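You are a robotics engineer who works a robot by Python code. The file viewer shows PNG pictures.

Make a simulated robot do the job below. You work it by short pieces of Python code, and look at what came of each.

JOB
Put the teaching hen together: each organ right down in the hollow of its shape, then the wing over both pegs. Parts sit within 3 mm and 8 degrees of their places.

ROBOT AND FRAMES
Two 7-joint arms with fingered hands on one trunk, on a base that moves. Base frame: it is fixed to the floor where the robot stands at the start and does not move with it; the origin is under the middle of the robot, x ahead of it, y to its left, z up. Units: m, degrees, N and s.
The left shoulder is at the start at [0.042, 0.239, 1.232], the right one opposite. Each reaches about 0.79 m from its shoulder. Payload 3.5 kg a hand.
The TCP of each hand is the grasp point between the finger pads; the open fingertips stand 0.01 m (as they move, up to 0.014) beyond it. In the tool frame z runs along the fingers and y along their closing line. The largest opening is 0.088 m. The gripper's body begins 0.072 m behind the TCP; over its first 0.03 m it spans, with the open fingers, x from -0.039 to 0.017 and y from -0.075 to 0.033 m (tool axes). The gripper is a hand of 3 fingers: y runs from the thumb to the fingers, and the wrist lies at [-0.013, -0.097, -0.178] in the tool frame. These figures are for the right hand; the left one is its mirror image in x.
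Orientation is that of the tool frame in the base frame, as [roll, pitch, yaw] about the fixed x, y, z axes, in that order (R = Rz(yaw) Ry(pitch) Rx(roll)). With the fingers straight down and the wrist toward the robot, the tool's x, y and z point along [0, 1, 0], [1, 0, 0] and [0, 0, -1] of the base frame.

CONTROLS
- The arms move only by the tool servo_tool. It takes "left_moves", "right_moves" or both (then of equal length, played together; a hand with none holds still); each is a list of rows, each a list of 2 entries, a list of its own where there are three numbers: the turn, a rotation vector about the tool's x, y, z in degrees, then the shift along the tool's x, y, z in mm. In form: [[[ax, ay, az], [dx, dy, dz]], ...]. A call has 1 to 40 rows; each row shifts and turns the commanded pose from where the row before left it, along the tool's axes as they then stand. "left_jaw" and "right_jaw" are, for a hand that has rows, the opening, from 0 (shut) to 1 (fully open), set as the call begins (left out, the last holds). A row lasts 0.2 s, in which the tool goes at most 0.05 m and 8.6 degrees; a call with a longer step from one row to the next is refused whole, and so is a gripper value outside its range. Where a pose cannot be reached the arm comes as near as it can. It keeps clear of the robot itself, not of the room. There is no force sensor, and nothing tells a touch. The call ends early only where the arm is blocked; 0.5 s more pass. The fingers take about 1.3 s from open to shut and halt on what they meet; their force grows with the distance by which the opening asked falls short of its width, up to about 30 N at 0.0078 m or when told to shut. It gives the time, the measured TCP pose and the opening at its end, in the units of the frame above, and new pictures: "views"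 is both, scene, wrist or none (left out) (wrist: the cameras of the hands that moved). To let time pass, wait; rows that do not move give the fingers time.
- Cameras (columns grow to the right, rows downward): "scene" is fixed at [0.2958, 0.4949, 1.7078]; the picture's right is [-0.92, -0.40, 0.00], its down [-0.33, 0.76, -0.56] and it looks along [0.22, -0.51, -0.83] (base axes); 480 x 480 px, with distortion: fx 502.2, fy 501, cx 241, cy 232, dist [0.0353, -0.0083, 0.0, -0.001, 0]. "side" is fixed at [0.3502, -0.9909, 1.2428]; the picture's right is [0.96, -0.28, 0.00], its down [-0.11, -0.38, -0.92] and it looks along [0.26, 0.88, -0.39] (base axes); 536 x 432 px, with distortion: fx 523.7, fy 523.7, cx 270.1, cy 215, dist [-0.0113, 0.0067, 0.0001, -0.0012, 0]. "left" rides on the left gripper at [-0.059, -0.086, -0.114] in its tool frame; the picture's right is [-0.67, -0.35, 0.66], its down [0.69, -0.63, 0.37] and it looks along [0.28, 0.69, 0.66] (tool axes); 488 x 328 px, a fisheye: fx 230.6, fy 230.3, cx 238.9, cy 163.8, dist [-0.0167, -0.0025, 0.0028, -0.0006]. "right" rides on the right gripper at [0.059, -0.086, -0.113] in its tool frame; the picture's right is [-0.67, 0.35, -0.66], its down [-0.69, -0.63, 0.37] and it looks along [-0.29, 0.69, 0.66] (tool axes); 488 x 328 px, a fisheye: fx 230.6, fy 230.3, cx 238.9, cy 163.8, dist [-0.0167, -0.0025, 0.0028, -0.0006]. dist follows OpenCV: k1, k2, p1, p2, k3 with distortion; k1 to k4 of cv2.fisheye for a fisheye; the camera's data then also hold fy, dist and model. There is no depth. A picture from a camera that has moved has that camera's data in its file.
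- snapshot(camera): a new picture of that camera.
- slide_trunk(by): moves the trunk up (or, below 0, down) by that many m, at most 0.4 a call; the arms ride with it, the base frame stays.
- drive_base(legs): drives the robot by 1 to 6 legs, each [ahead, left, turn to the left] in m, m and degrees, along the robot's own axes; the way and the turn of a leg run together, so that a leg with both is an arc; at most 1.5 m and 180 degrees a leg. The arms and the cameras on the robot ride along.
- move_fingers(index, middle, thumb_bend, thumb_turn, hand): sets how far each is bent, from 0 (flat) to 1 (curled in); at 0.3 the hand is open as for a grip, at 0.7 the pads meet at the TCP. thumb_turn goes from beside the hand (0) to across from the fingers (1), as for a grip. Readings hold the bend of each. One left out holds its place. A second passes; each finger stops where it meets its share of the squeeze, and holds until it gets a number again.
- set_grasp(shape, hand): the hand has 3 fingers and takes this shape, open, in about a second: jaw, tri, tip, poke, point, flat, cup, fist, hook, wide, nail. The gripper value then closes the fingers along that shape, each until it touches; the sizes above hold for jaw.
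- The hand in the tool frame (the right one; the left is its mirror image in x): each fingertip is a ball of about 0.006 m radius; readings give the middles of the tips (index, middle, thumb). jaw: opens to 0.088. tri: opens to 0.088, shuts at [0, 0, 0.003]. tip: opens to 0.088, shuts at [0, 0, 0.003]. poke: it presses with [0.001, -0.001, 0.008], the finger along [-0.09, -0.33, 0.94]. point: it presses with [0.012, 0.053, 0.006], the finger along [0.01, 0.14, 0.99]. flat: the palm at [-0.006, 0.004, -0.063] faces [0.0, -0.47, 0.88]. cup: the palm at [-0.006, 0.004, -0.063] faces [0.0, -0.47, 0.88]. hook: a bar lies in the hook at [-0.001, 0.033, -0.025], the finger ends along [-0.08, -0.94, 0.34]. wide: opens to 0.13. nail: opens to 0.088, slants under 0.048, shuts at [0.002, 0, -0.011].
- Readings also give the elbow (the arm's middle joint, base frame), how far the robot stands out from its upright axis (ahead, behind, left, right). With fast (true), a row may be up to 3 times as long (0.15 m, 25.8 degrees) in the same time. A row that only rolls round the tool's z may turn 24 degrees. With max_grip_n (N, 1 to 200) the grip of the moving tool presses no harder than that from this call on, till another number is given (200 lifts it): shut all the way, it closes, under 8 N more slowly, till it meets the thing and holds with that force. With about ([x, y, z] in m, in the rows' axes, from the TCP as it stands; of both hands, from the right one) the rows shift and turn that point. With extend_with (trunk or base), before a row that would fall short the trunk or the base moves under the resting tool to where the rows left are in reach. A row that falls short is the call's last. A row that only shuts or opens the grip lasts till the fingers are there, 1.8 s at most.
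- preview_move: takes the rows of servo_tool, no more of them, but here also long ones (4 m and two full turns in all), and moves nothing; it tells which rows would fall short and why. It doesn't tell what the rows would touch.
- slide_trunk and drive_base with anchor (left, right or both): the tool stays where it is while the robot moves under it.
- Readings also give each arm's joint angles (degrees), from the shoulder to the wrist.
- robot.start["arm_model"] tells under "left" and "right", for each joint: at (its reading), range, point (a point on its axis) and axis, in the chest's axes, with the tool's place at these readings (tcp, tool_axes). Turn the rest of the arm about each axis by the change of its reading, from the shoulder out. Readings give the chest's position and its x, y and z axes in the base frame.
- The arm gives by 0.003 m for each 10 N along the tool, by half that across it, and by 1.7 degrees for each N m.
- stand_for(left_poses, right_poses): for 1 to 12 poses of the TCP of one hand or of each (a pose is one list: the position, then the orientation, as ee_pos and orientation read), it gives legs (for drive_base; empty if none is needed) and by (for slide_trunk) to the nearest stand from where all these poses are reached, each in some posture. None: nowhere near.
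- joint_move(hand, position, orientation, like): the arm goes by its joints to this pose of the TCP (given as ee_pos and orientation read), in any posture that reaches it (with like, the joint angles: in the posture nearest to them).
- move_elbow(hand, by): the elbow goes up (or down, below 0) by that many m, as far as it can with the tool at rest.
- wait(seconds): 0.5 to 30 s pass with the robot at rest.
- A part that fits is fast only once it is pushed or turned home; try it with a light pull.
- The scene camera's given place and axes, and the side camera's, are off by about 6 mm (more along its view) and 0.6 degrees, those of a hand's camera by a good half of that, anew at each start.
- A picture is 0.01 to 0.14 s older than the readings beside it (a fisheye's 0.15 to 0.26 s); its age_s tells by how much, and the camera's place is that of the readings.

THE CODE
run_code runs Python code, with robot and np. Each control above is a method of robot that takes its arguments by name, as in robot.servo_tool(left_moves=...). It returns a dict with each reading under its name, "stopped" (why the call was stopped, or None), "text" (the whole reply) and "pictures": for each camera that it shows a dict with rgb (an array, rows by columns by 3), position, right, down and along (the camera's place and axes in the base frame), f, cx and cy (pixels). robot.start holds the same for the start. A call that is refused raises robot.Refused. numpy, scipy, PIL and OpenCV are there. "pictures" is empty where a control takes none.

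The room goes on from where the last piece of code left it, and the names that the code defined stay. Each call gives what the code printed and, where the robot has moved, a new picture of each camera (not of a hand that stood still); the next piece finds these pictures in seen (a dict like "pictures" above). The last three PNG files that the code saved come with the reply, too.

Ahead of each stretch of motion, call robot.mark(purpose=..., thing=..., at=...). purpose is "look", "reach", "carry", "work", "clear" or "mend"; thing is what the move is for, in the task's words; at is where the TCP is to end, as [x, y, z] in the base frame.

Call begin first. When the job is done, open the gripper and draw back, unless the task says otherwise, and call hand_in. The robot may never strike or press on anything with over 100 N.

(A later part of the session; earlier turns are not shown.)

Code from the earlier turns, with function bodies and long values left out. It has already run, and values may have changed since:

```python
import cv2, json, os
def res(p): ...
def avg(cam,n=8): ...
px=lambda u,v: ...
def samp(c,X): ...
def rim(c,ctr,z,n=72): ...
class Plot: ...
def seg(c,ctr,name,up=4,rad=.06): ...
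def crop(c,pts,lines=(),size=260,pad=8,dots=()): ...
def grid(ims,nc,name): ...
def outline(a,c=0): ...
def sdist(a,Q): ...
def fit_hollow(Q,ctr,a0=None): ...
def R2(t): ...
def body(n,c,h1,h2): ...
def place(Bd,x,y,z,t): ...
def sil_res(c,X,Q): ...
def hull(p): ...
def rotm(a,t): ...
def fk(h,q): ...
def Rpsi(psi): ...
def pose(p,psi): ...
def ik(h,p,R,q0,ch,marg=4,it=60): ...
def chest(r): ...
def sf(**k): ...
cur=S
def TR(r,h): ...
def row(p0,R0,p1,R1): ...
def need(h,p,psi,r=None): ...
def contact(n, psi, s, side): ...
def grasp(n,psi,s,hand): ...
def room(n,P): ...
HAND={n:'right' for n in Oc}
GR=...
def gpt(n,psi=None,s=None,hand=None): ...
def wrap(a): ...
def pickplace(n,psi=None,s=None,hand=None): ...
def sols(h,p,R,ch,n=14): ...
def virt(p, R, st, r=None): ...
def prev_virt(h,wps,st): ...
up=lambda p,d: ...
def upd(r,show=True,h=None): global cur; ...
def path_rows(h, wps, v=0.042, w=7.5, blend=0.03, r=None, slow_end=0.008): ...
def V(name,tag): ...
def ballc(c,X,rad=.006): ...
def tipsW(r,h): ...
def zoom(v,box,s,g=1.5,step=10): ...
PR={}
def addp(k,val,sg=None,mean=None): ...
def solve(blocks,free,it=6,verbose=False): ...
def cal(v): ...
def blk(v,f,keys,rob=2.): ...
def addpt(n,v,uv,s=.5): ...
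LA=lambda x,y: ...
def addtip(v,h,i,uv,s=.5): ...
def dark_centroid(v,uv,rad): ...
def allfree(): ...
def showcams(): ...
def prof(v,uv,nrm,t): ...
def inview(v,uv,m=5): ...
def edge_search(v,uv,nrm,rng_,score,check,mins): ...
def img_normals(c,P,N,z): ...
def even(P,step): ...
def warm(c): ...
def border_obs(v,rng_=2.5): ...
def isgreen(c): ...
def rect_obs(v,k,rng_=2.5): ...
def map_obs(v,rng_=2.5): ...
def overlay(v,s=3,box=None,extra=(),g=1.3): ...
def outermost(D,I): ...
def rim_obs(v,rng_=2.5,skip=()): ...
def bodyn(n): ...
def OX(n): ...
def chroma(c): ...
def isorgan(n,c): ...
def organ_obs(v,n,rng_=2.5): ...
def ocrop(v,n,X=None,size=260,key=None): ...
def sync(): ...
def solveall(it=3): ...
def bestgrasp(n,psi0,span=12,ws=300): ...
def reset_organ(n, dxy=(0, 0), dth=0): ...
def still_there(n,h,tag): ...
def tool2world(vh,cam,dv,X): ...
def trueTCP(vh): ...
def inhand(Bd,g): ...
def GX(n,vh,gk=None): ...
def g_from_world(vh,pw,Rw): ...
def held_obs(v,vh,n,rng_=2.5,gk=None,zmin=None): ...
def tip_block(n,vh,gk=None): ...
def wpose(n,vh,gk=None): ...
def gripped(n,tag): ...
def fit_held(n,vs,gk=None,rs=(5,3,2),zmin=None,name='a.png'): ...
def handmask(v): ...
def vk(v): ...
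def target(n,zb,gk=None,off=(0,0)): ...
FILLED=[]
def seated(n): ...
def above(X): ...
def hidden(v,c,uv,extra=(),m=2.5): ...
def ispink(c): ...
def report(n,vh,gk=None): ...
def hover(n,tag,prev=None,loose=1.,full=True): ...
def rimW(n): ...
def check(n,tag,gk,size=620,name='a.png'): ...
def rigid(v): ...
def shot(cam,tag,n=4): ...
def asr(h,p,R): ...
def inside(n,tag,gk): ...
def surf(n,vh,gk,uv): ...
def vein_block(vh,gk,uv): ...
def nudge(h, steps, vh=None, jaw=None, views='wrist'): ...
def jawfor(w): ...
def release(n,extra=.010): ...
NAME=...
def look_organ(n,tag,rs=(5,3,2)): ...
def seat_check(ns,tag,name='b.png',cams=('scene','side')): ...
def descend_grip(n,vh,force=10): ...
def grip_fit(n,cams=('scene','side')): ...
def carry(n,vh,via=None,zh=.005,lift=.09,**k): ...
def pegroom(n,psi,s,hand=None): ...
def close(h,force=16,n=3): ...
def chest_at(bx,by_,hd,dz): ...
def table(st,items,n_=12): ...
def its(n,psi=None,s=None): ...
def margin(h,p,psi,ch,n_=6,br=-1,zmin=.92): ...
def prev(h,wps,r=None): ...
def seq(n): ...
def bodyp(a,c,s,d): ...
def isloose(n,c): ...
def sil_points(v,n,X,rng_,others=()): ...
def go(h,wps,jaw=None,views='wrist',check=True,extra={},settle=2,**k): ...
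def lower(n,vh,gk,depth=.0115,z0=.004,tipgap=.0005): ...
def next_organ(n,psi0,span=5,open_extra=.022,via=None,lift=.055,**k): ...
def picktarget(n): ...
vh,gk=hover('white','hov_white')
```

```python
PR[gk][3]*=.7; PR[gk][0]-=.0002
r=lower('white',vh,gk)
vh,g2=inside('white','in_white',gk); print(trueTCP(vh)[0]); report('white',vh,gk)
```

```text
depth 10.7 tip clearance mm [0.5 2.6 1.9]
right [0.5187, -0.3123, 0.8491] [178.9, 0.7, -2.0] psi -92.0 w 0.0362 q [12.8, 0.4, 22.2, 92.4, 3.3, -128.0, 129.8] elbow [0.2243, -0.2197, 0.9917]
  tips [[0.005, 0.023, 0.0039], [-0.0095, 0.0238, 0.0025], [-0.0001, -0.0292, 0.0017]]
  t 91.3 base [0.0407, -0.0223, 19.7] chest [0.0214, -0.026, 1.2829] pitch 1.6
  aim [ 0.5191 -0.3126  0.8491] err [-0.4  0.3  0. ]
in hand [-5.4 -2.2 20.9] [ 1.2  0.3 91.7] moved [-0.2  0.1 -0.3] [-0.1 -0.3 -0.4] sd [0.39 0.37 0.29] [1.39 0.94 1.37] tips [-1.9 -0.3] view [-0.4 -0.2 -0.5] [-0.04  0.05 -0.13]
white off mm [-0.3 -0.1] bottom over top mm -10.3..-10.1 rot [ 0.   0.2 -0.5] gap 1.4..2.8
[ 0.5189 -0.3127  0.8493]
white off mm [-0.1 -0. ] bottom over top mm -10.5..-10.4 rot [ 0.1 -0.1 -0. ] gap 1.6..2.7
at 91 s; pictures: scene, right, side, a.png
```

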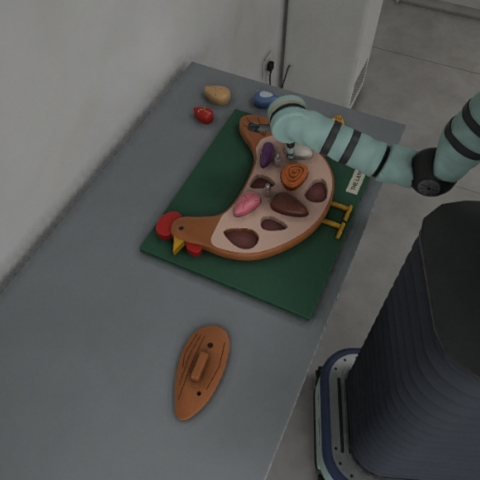

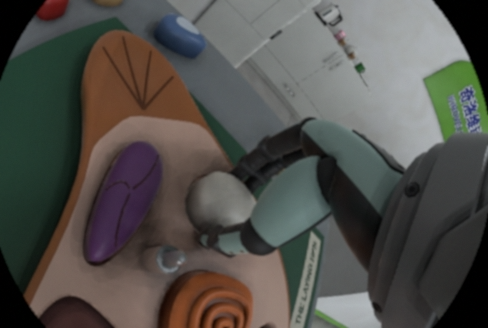

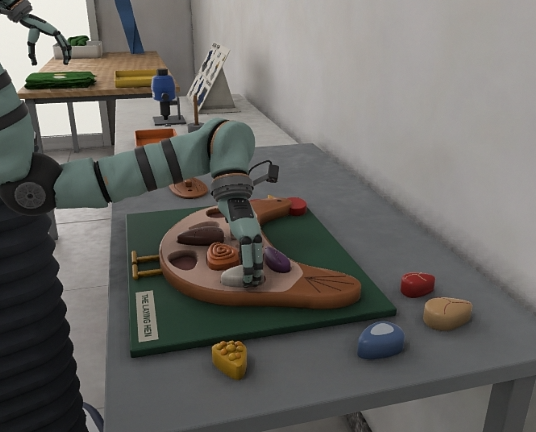

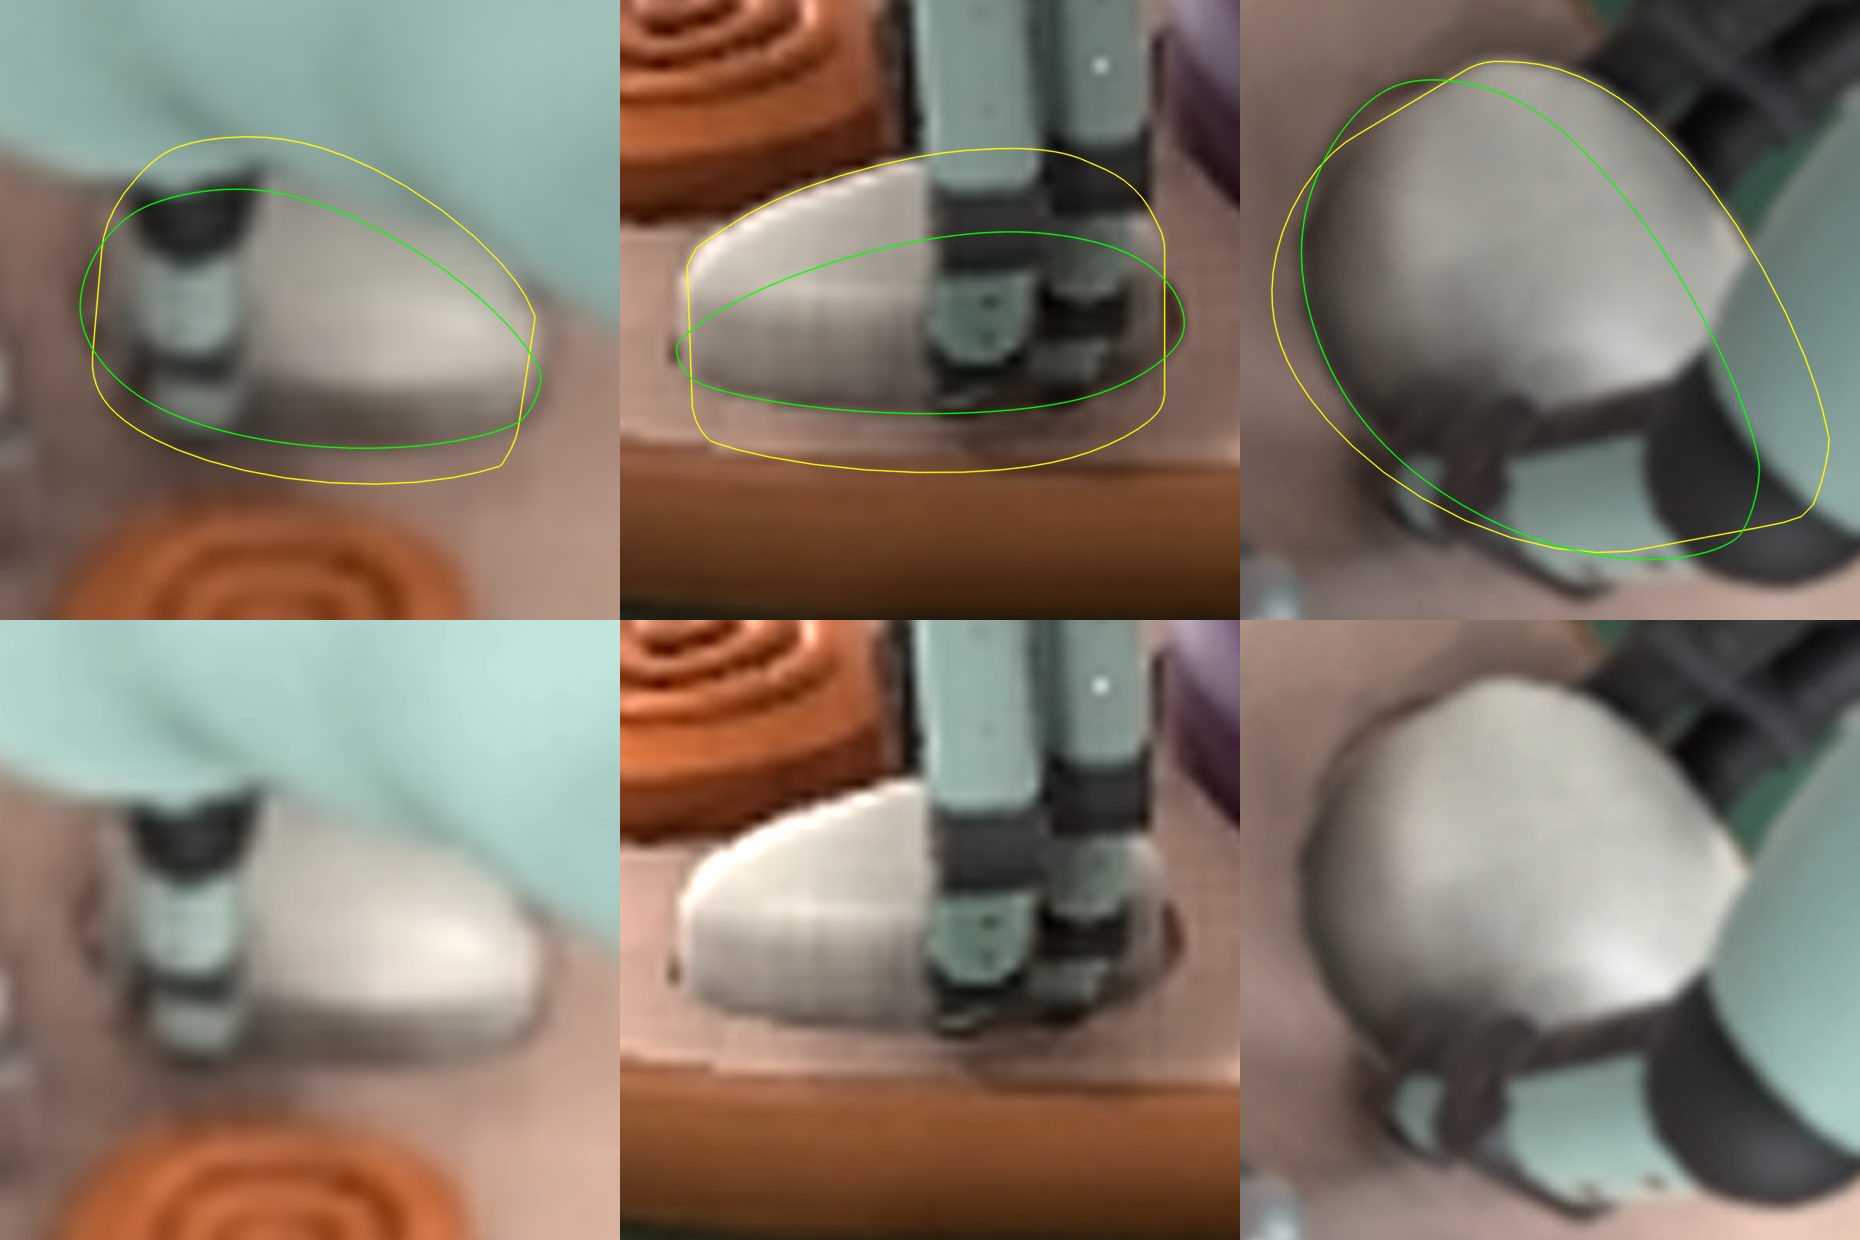

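```python
release('white',.007); sync()
for psi in (-5,0,5,10,15):
    for s in (.008,.011,.013,.015):
        g=grasp('blue',psi,s,'right'); print(psi,s,[round(c[1]) for c in g],'df %.1f'%((g[1][2]-g[2][2])*1000),[room('blue',c[0]) for c in g[1:]])
```

```text
right [0.5185, -0.3126, 0.849] [178.9, 0.7, -2.0] psi -92.0 w 0.0517 q [12.8, 0.5, 22.2, 92.4, 3.3, -128.0, 129.8] elbow [0.2243, -0.2197, 0.9917]
  tips [[0.0058, 0.0314, 0.0038], [-0.0093, 0.0309, 0.0028], [0.0001, -0.0342, 0.002]]
  t 92.4 base [0.0407, -0.0223, 19.7] chest [0.0213, -0.0259, 1.2829] pitch 1.6
-5 0.008 [-5, 5, -4] df -0.2 ['orange:9', 'orange:6']
-5 0.011 [1, 8, -1] df -0.7 ['orange:10', 'orange:6']
-5 0.013 [4, 11, -1] df -1.0 ['orange:11', 'orange:6']
-5 0.015 [10, 11, 2] df -1.5 ['orange:12', 'orange:7']
0 0.008 [-3, 3, -6] df 0.6 ['orange:10', 'orange:6']
0 0.011 [0, 6, -6] df 0.1 ['orange:11', 'orange:6']
0 0.013 [3, 9, -3] df -0.3 ['orange:12', 'orange:7']
0 0.015 [9, 9, -3] df -0.7 ['orange:14', 'orange:7']
5 0.008 [-1, 1, -11] df 1.5 ['orange:11', 'orange:6']
5 0.011 [2, 4, -8] df 0.8 ['orange:13', 'orange:7']
5 0.013 [5, 7, -8] df 0.4 ['orange:14', 'orange:7']
5 0.015 [8, 10, -5] df -0.1 ['orange:15', 'orange:8']
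10 0.008 [1, -1, -13] df 2.2 ['orange:12', 'orange:7']
10 0.011 [4, 2, -13] df 1.5 ['orange:14', 'orange:8']
10 0.013 [7, 5, -10] df 1.0 ['orange:15', 'orange:8']
10 0.015 [10, 11, -10] df 0.3 ['brown:15', 'orange:9']
15 0.008 [6, -3, -18] df 2.9 ['orange:14', 'orange:7']
15 0.011 [9, 3, -15] df 2.1 ['orange:16', 'orange:8']
15 0.013 [9, 9, -15] df 1.3 ['brown:15', 'orange:9']
15 0.015 [12, 18, -12] df 0.3 ['brown:13', 'orange:10']
at 92 s; pictures: scene, right, side
```

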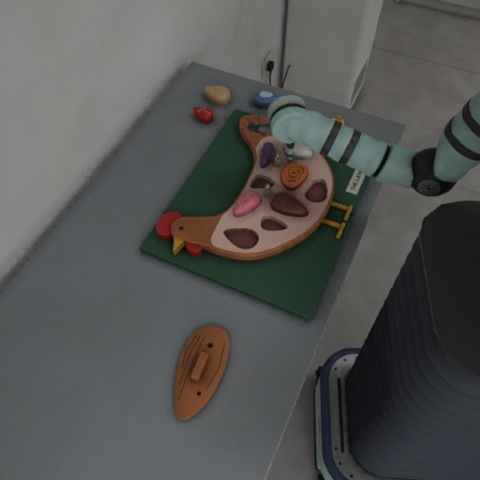

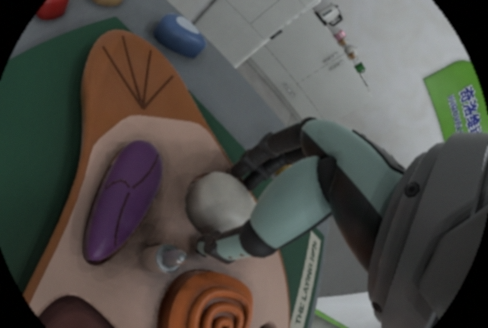

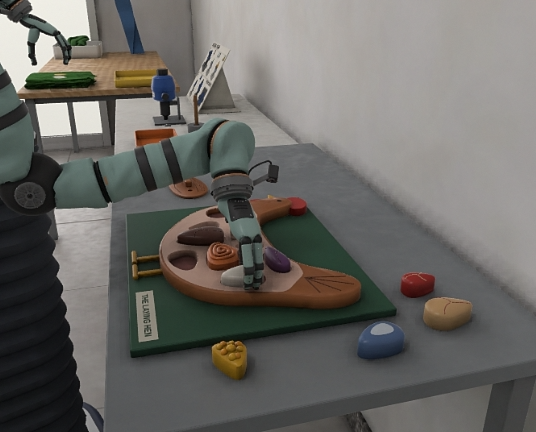

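```python
def next_organ(n,gr,open_extra=.022,via=None,lift=.055,**k):
    h=HAND[n]; sync(); GR[n]=gr; a,pa=picktarget(n); p0,R0=TR(cur,h)
    robot.mark(purpose='reach',thing=NAME[n],at=[float(v) for v in a])
    r=go(h,[(up(p0,lift),R0)]+(via or [])+[(up(a,.08),pa),(up(a,.04),pa)],jaw=jawfor(gpt(n)[1]+open_extra),blend=.025,**k)
    if r is None: return None
    vh=look_organ(n,'pre'+n); seat_check(FILLED,'pre'+n); return vh
vh=next_organ('blue',(5,.011),open_extra=.02)
```

```text
right [0.6672, -0.475, 0.865] [179.6, 0.1, 15.4] psi -74.6 w 0.0621 q [27.5, 35.7, 15.7, 49.5, 15.4, -89.6, 101.0] elbow [0.3473, -0.3434, 1.0849]
  tips [[0.0048, 0.0372, 0.004], [-0.0087, 0.0369, 0.0026], [-0.0003, -0.0376, 0.0028]]
  t 95.6 base [0.0407, -0.0223, 19.7] chest [0.0221, -0.0271, 1.283] pitch 1.6
  rows 12 err mm [-2.3 -0.5  1.5] deg [-0.41 -0.01 -0.32]
blue [ 0.6589 -0.4775] -78.0 changed [0.  0.2 1.3] view [-0.4 -0.2 -0.5] [0.0213 0.0089 0.0095] 70
at 96 s; pictures: scene, right, side, a.png, b.png
```

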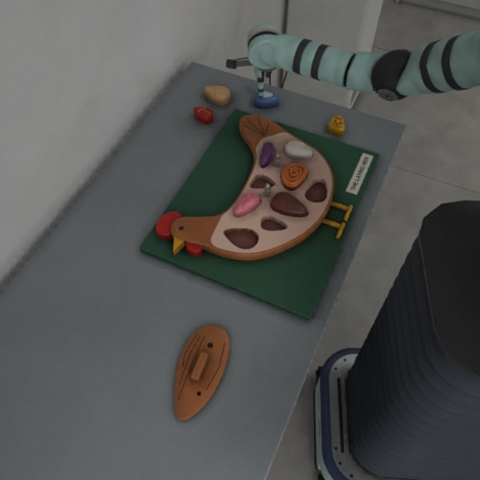

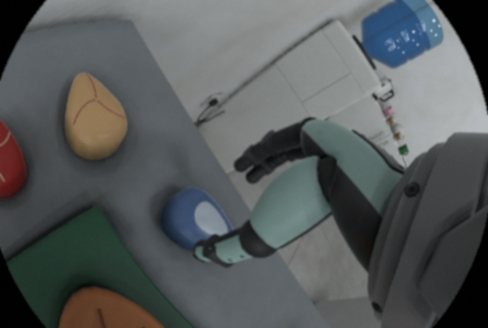

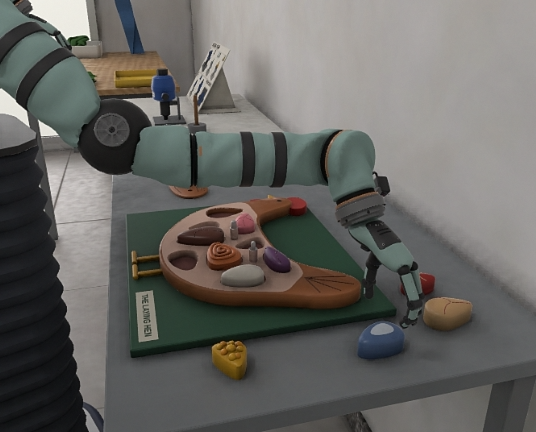

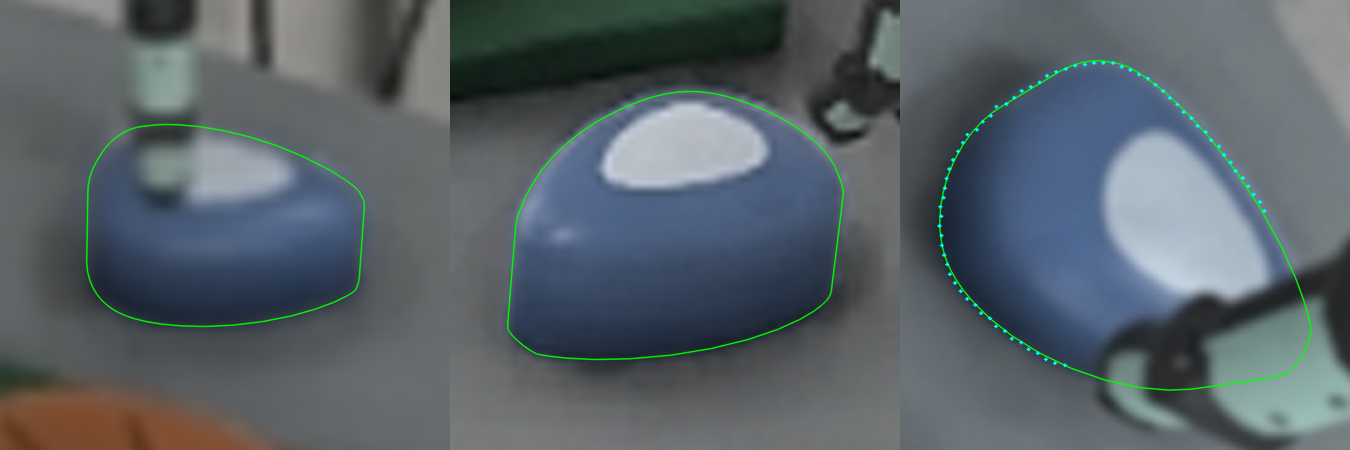

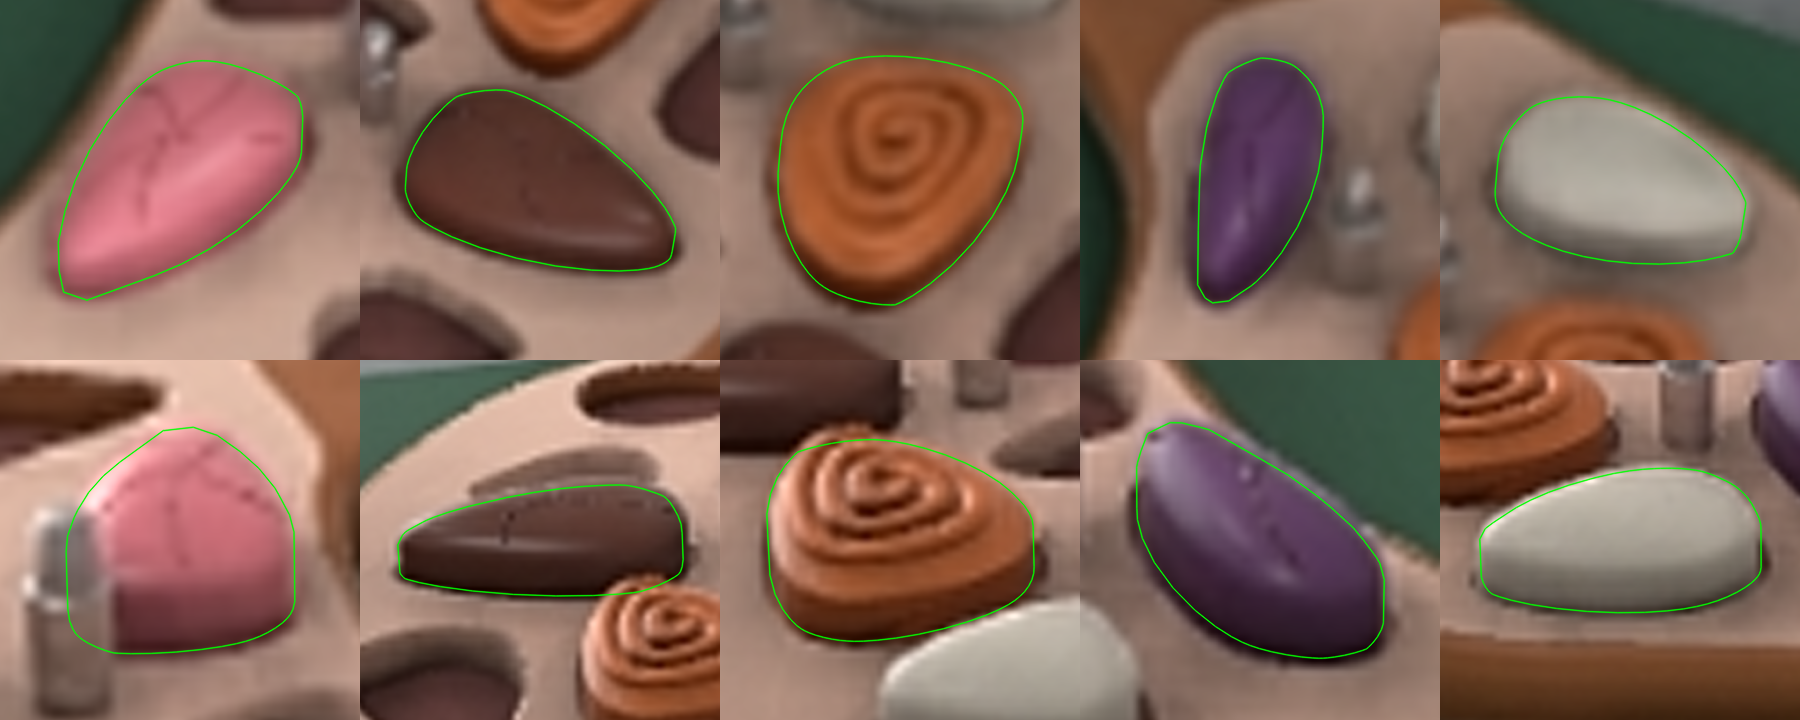

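```python
organ_obs(vh,'tan',3)
vh=descend_grip('blue',vh,16)
if vh is not None:
    os.replace('a.png','grip.png')
    g=PR['g_blue']; ok=abs(g[1])<.006 and abs(g[3])<.03 and abs(g[4])<.03 and cur['right_gripper_width']>.03
    print('grip ok',ok)
    if ok:
        solveall(2); sync(); r=carry('blue',vh,zh=.006)
        if r is not None: vh,gk=hover('blue','hov_blue'); check('blue','hov_blue',gk,name='c.png')
```

```text
true TCP [ 0.6677 -0.4748  0.8647]
right [0.6699, -0.4754, 0.8231] [-179.8, 0.1, 16.9] psi -73.1 w 0.0621 q [31.2, 36.1, 11.1, 35.4, 11.7, -76.2, 99.4] elbow [0.3614, -0.3377, 1.0927]
  tips [[0.0048, 0.0372, 0.004], [-0.0087, 0.0369, 0.0026], [-0.0003, -0.0376, 0.0028]]
  t 96.9 base [0.0407, -0.0223, 19.7] chest [0.0222, -0.027, 1.283] pitch 1.6
  rows 6 err mm [ 0.5 -1.4 -0.4] deg [ 0.16  0.15 -0.11]
in place? 57 points, median miss 0.88 px
right [0.6698, -0.4754, 0.8227] [-179.8, 0.2, 16.9] psi -73.1 w 0.0395 q [31.3, 36.1, 11.1, 35.3, 11.7, -76.2, 99.4] elbow [0.3614, -0.3377, 1.0927]
  tips [[0.0051, 0.0262, 0.0024], [-0.0089, 0.0267, 0.0027], [0.0003, -0.027, 0.002]]
  t 98.6 base [0.0407, -0.0223, 19.7] chest [0.0222, -0.0271, 1.283] pitch 1.6
in hand [-11.8   1.6  21.4] [-0.1  0.4 -4.7] moved [ 2.3 -0.5 -0.4] [ 0.   0.3 -2.5] sd [0.18 0.34 0.35] [0.61 0.45 0.8 ] tips [-1.6  0.2] view [-0.3  0.5 -0.2] [ 0.05  0.03 -0.01]
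grip ok True
right [0.4317, -0.2083, 0.8658] [179.8, 0.8, 94.5] psi 4.5 w 0.0378 q [-19.4, 30.0, -11.0, 127.1, 24.8, -81.0, 61.4] elbow [0.104, -0.4044, 1.0278]
  tips [[0.0051, 0.0262, 0.0024], [-0.0089, 0.0267, 0.0027], [0.0003, -0.027, 0.002]]
  t 102.9 base [0.0407, -0.0223, 19.7] chest [0.0205, -0.0264, 1.2819] pitch 1.5
  rows 18 err mm [-0.8 -1.6 -0.1] deg [-0.37 -0.31 -0.01]
in hand [-10.3   2.5  23. ] [-0.   2.8 -3. ] moved [1.6 0.9 1.7] [0.1 2.4 1.5] sd [0.24 0.27 0.25] [0.91 0.67 0.87] tips [-1.7 -0.6] view [-0.4  0.4 -0.6] [-0.    0.01  0.06]
blue off mm [-0.5  0.1] bottom over top mm 2.7..5.2 rot [ 2.1 -0.1  1.6] gap 0.7..2.4
scene [-4.3 -2.8  2.6] [-0.55  0.31 -0.3 ]
side [ 1.3 -0.7 -2.5] [ 0.06 -0.34 -0.09]
right [ 0.7  2.2 -2.1] [-0.33 -0.19 -0.02]
left [-4.4  1.4 -0.8] [ 0.24  0.11 -0.24]
at 103 s; pictures: scene, right, side, a.png, b.png, c.png
```

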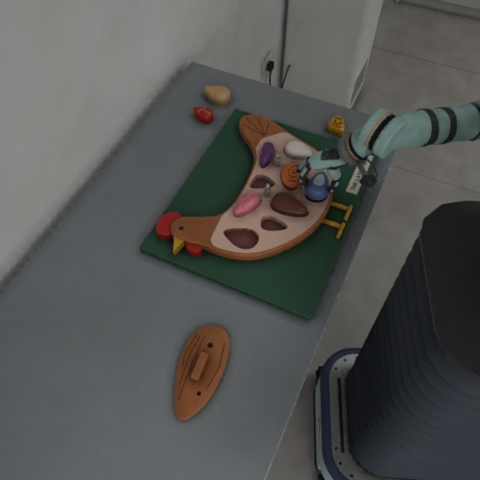

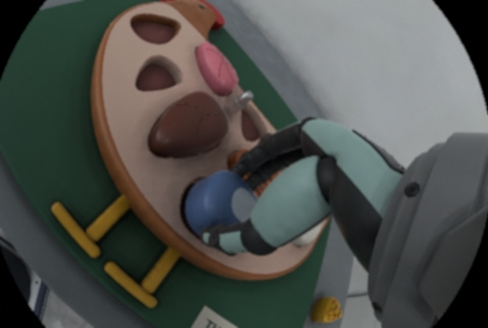

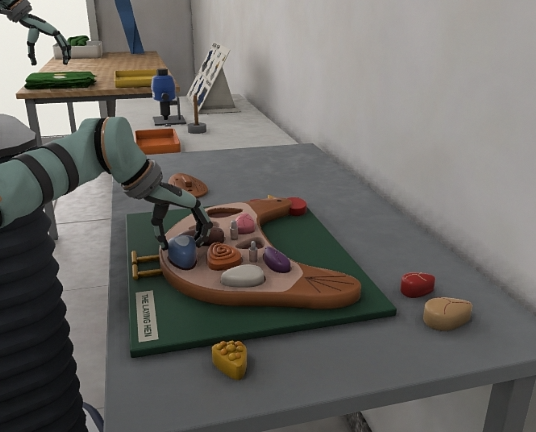

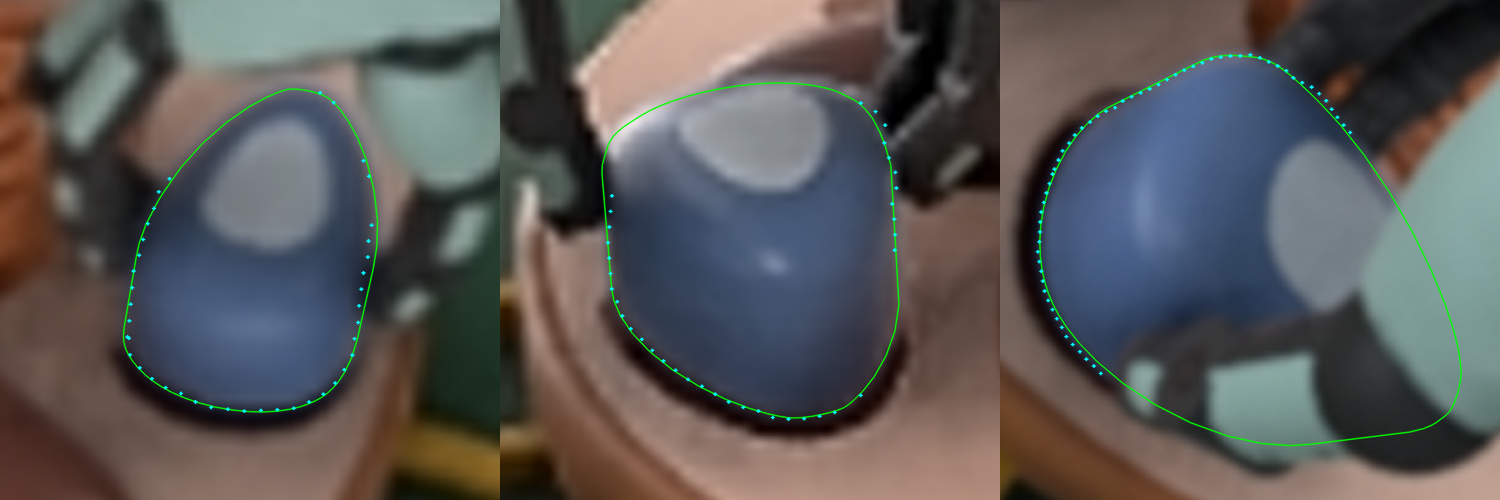

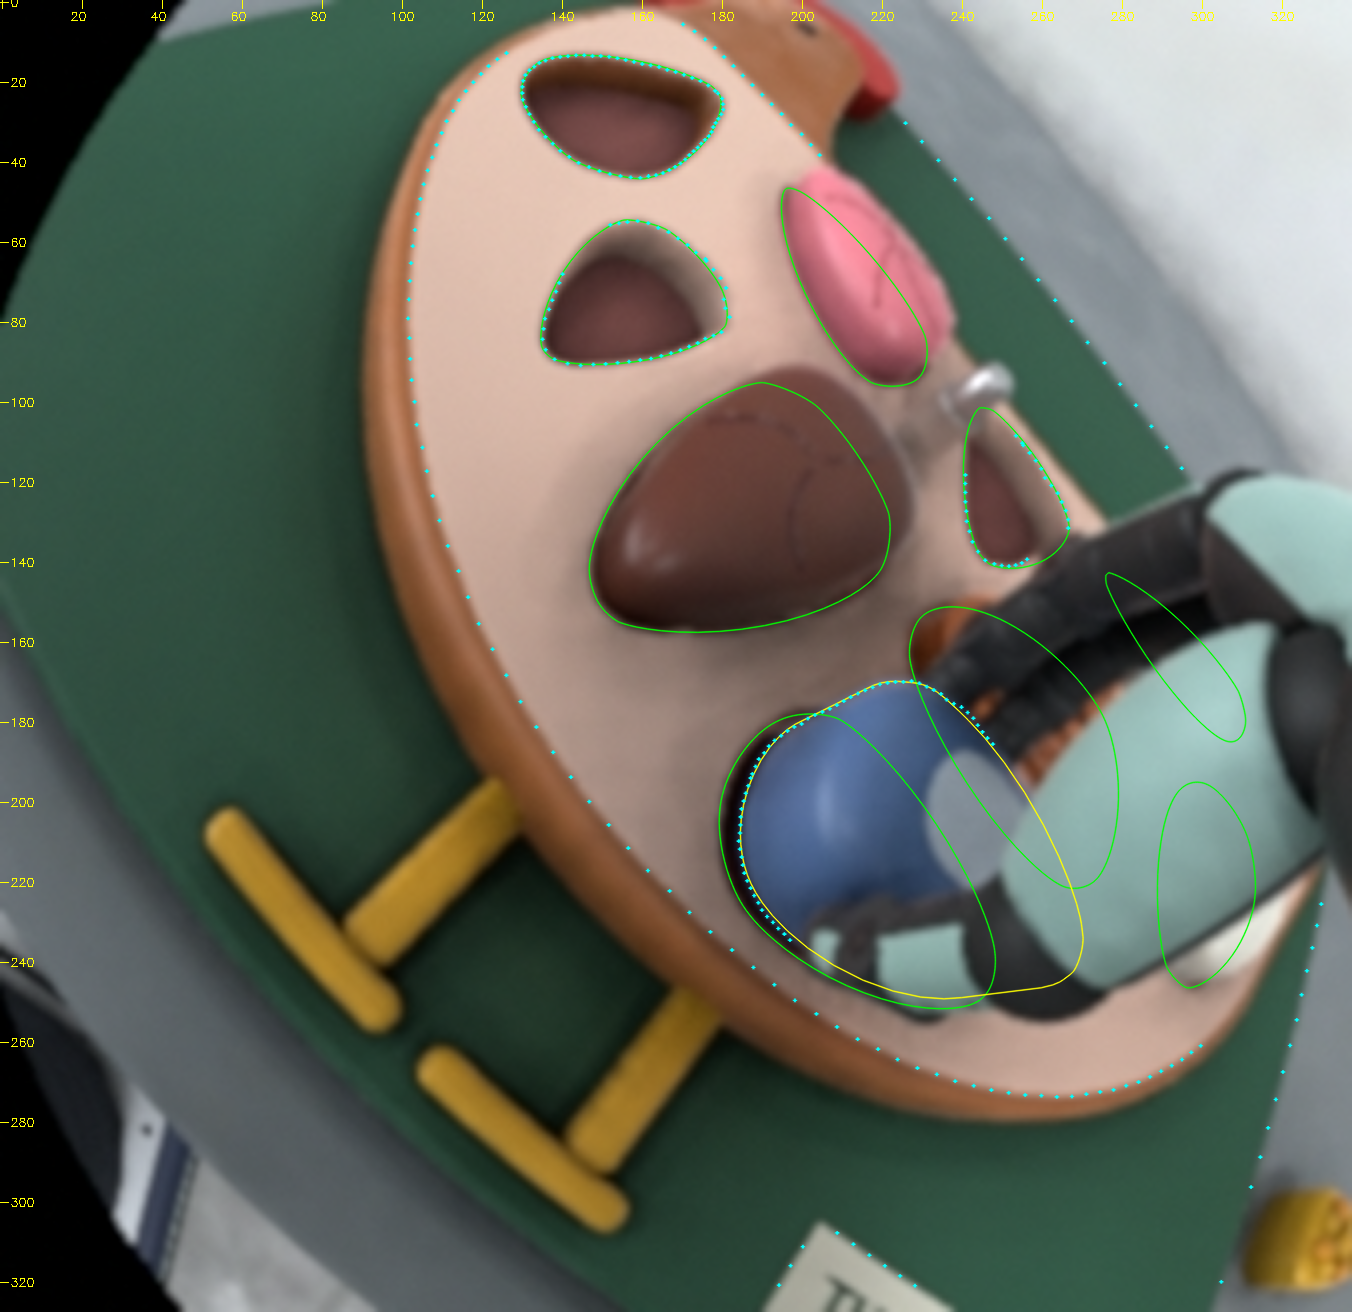

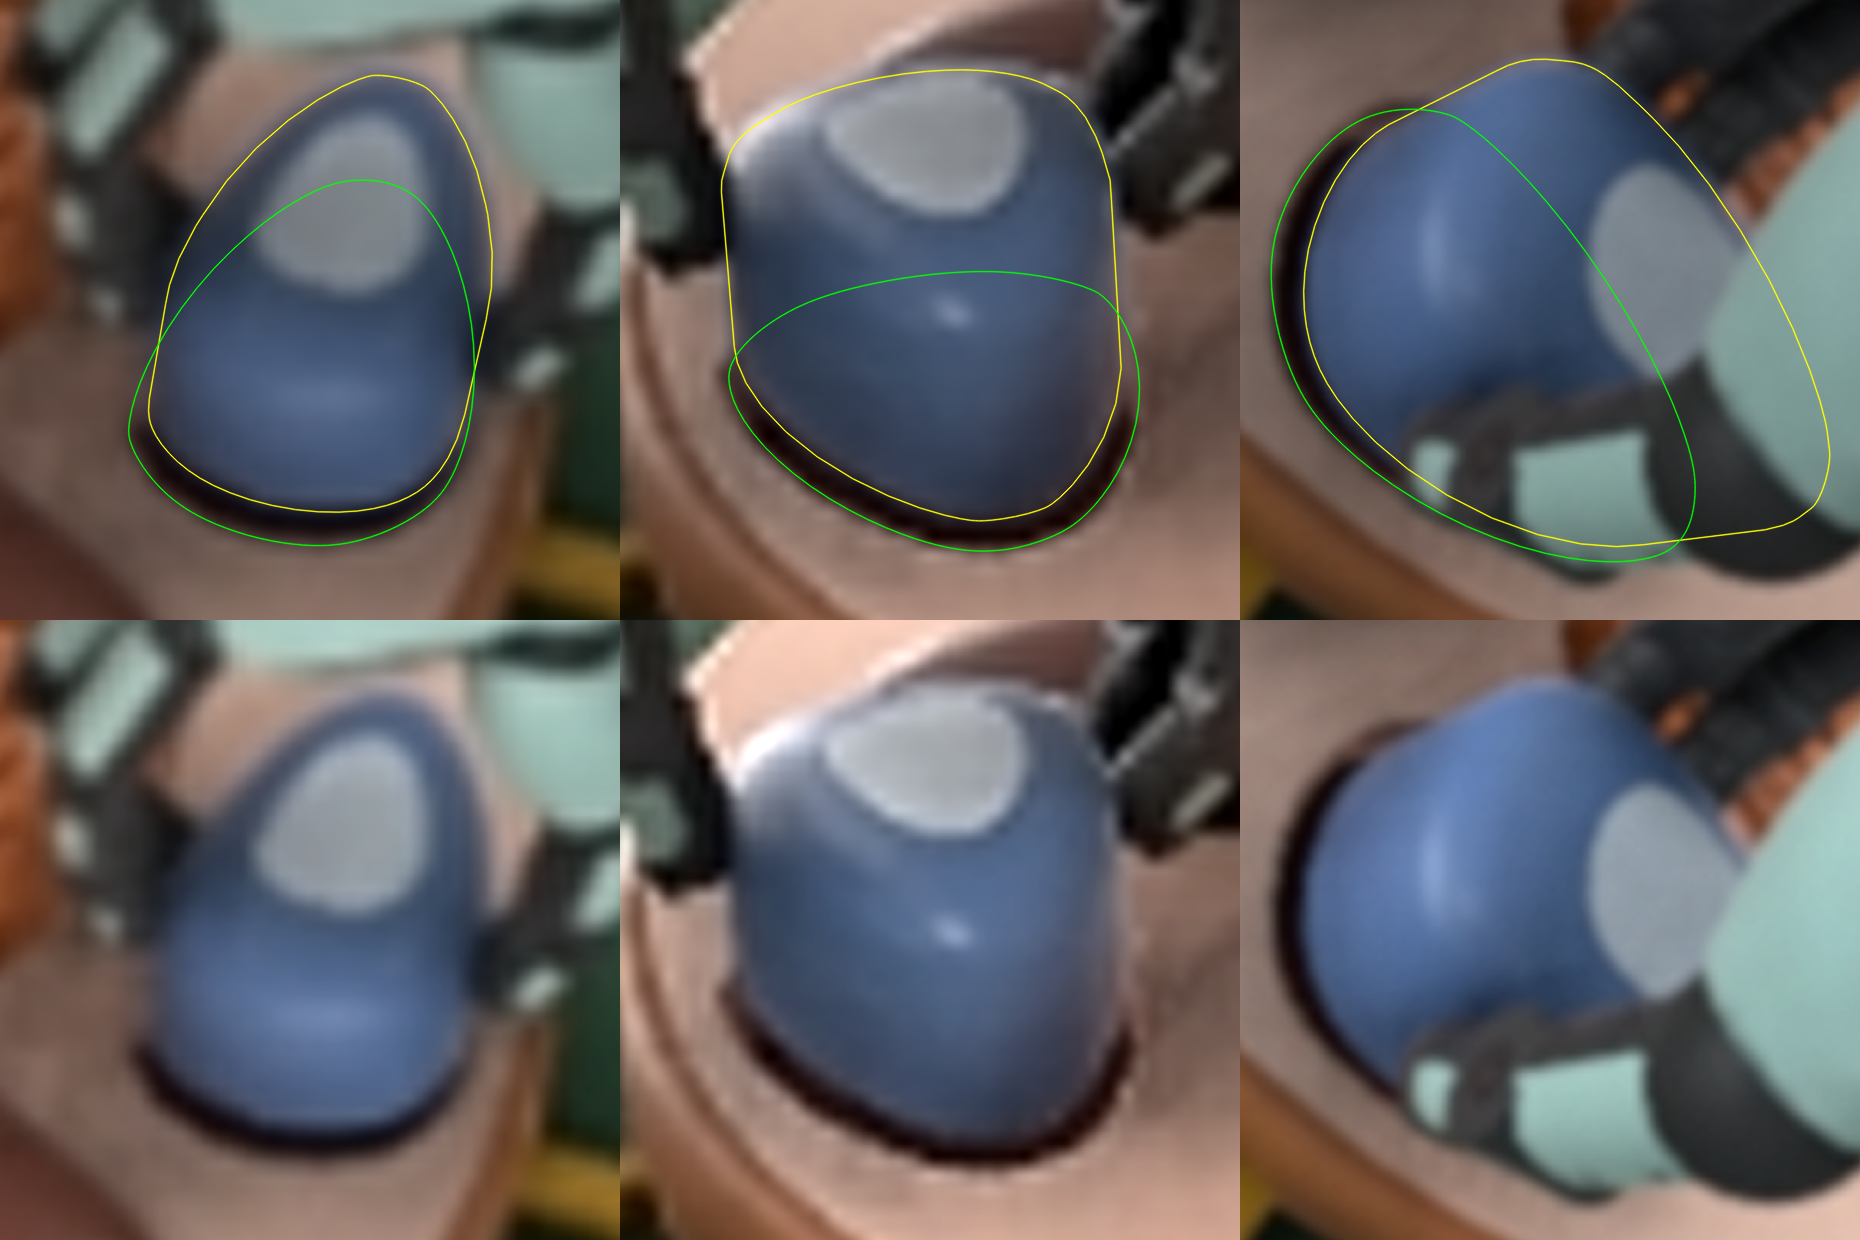

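```python
PR[gk][1]-=.0002
r=lower('blue',vh,gk,z0=.003)
vh,g2=inside('blue','in_blue',gk); print(trueTCP(vh)[0]); report('blue',vh,gk)
for psi in (-80,-75,-70,-65):
    for s in (.001,.003,.005,.007):
        g=grasp('yellow',psi,s,'right'); print(psi,s,[round(c[1]) for c in g],'df %.1f'%((g[1][2]-g[2][2])*1000),[room('yellow',c[0]) for c in g],pegroom('yellow',psi,s))
```

```text
depth 11.5 tip clearance mm [2.3 2.7 3. ]
right [0.432, -0.2072, 0.8488] [179.9, 2.6, 93.0] psi 3.0 w 0.0377 q [-18.5, 28.0, -12.8, 124.1, 20.4, -80.9, 62.3] elbow [0.1084, -0.3921, 1.0233]
  tips [[0.0051, 0.0262, 0.0024], [-0.0097, 0.0245, 0.0033], [0.0003, -0.027, 0.002]]
  t 104.7 base [0.0407, -0.0223, 19.7] chest [0.0204, -0.0263, 1.2819] pitch 1.5
  aim [ 0.4321 -0.2073  0.8496] err [-0.1  0.1 -0.8]
in hand [-10.3   1.9  22.1] [-1.6  2.8 -3. ] moved [-0.  -0.3 -1. ] [-1.6 -0.1  0.1] sd [0.4  0.51 0.47] [1.34 1.18 1.31] tips [1.3 0.1] view [ 0.  -1.   0.2] [-0.   -0.05  0.13]
blue off mm [0.8 0.7] bottom over top mm -11.9..-10.6 rot [ 0.1 -1.7  0.3] gap 0.6..3.0
[ 0.4332 -0.2067  0.849 ]
blue off mm [1.1 0.6] bottom over top mm -12.2..-12.1 rot [ 0.1 -0.1  0.2] gap 0.2..3.1
-80 0.001 [-14, -1, -19] df 3.1 ['peg2:11', 'purple:9', 'purple:16'] 2.9
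-80 0.003 [-11, 2, -19] df 2.4 ['peg2:13', 'purple:9', 'purple:15'] 4.8
-80 0.005 [-11, 11, -16] df 1.5 ['pink:12', 'purple:10', 'purple:13'] 6.7
-80 0.007 [-8, 23, -13] df 0.4 ['pink:12', 'purple:11', 'purple:12'] 8.7
-75 0.001 [-9, 0, -24] df 3.5 ['peg2:9', 'purple:9', 'purple:15'] 5.7
-75 0.003 [-9, 9, -21] df 2.6 ['peg2:11', 'purple:10', 'purple:13'] 7.7
-75 0.005 [-6, 21, -18] df 1.3 ['peg2:13', 'purple:11', 'purple:12'] 9.7
-75 0.007 [-6, 30, -15] df -0.3 ['pink:12', 'purple:13', 'purple:11'] 11.7
-70 0.001 [-7, 7, -26] df 3.7 ['peg2:8', 'purple:10', 'purple:13'] 2.8
-70 0.003 [-4, 19, -23] df 2.3 ['peg2:9', 'purple:12', 'purple:12'] 4.8
-70 0.005 [-4, 25, -20] df 0.6 ['peg2:11', 'purple:13', 'purple:10'] 6.8
-70 0.007 [-1, 31, -17] df -1.2 ['peg2:12', 'purple:15', 'purple:10'] 8.8
-65 0.001 [-2, 17, -28] df 3.2 ['peg2:6', 'purple:12', 'purple:11'] -0.3
-65 0.003 [-2, 23, -25] df 1.5 ['peg2:8', 'purple:14', 'purple:10'] 1.7
-65 0.005 [1, 29, -22] df -0.3 ['peg2:9', 'purple:16', 'purple:10'] 3.7
-65 0.007 [1, 32, -19] df -2.2 ['peg2:11', 'purple:18', 'purple:9'] 5.7
at 105 s; pictures: scene, right, side, a.png
```

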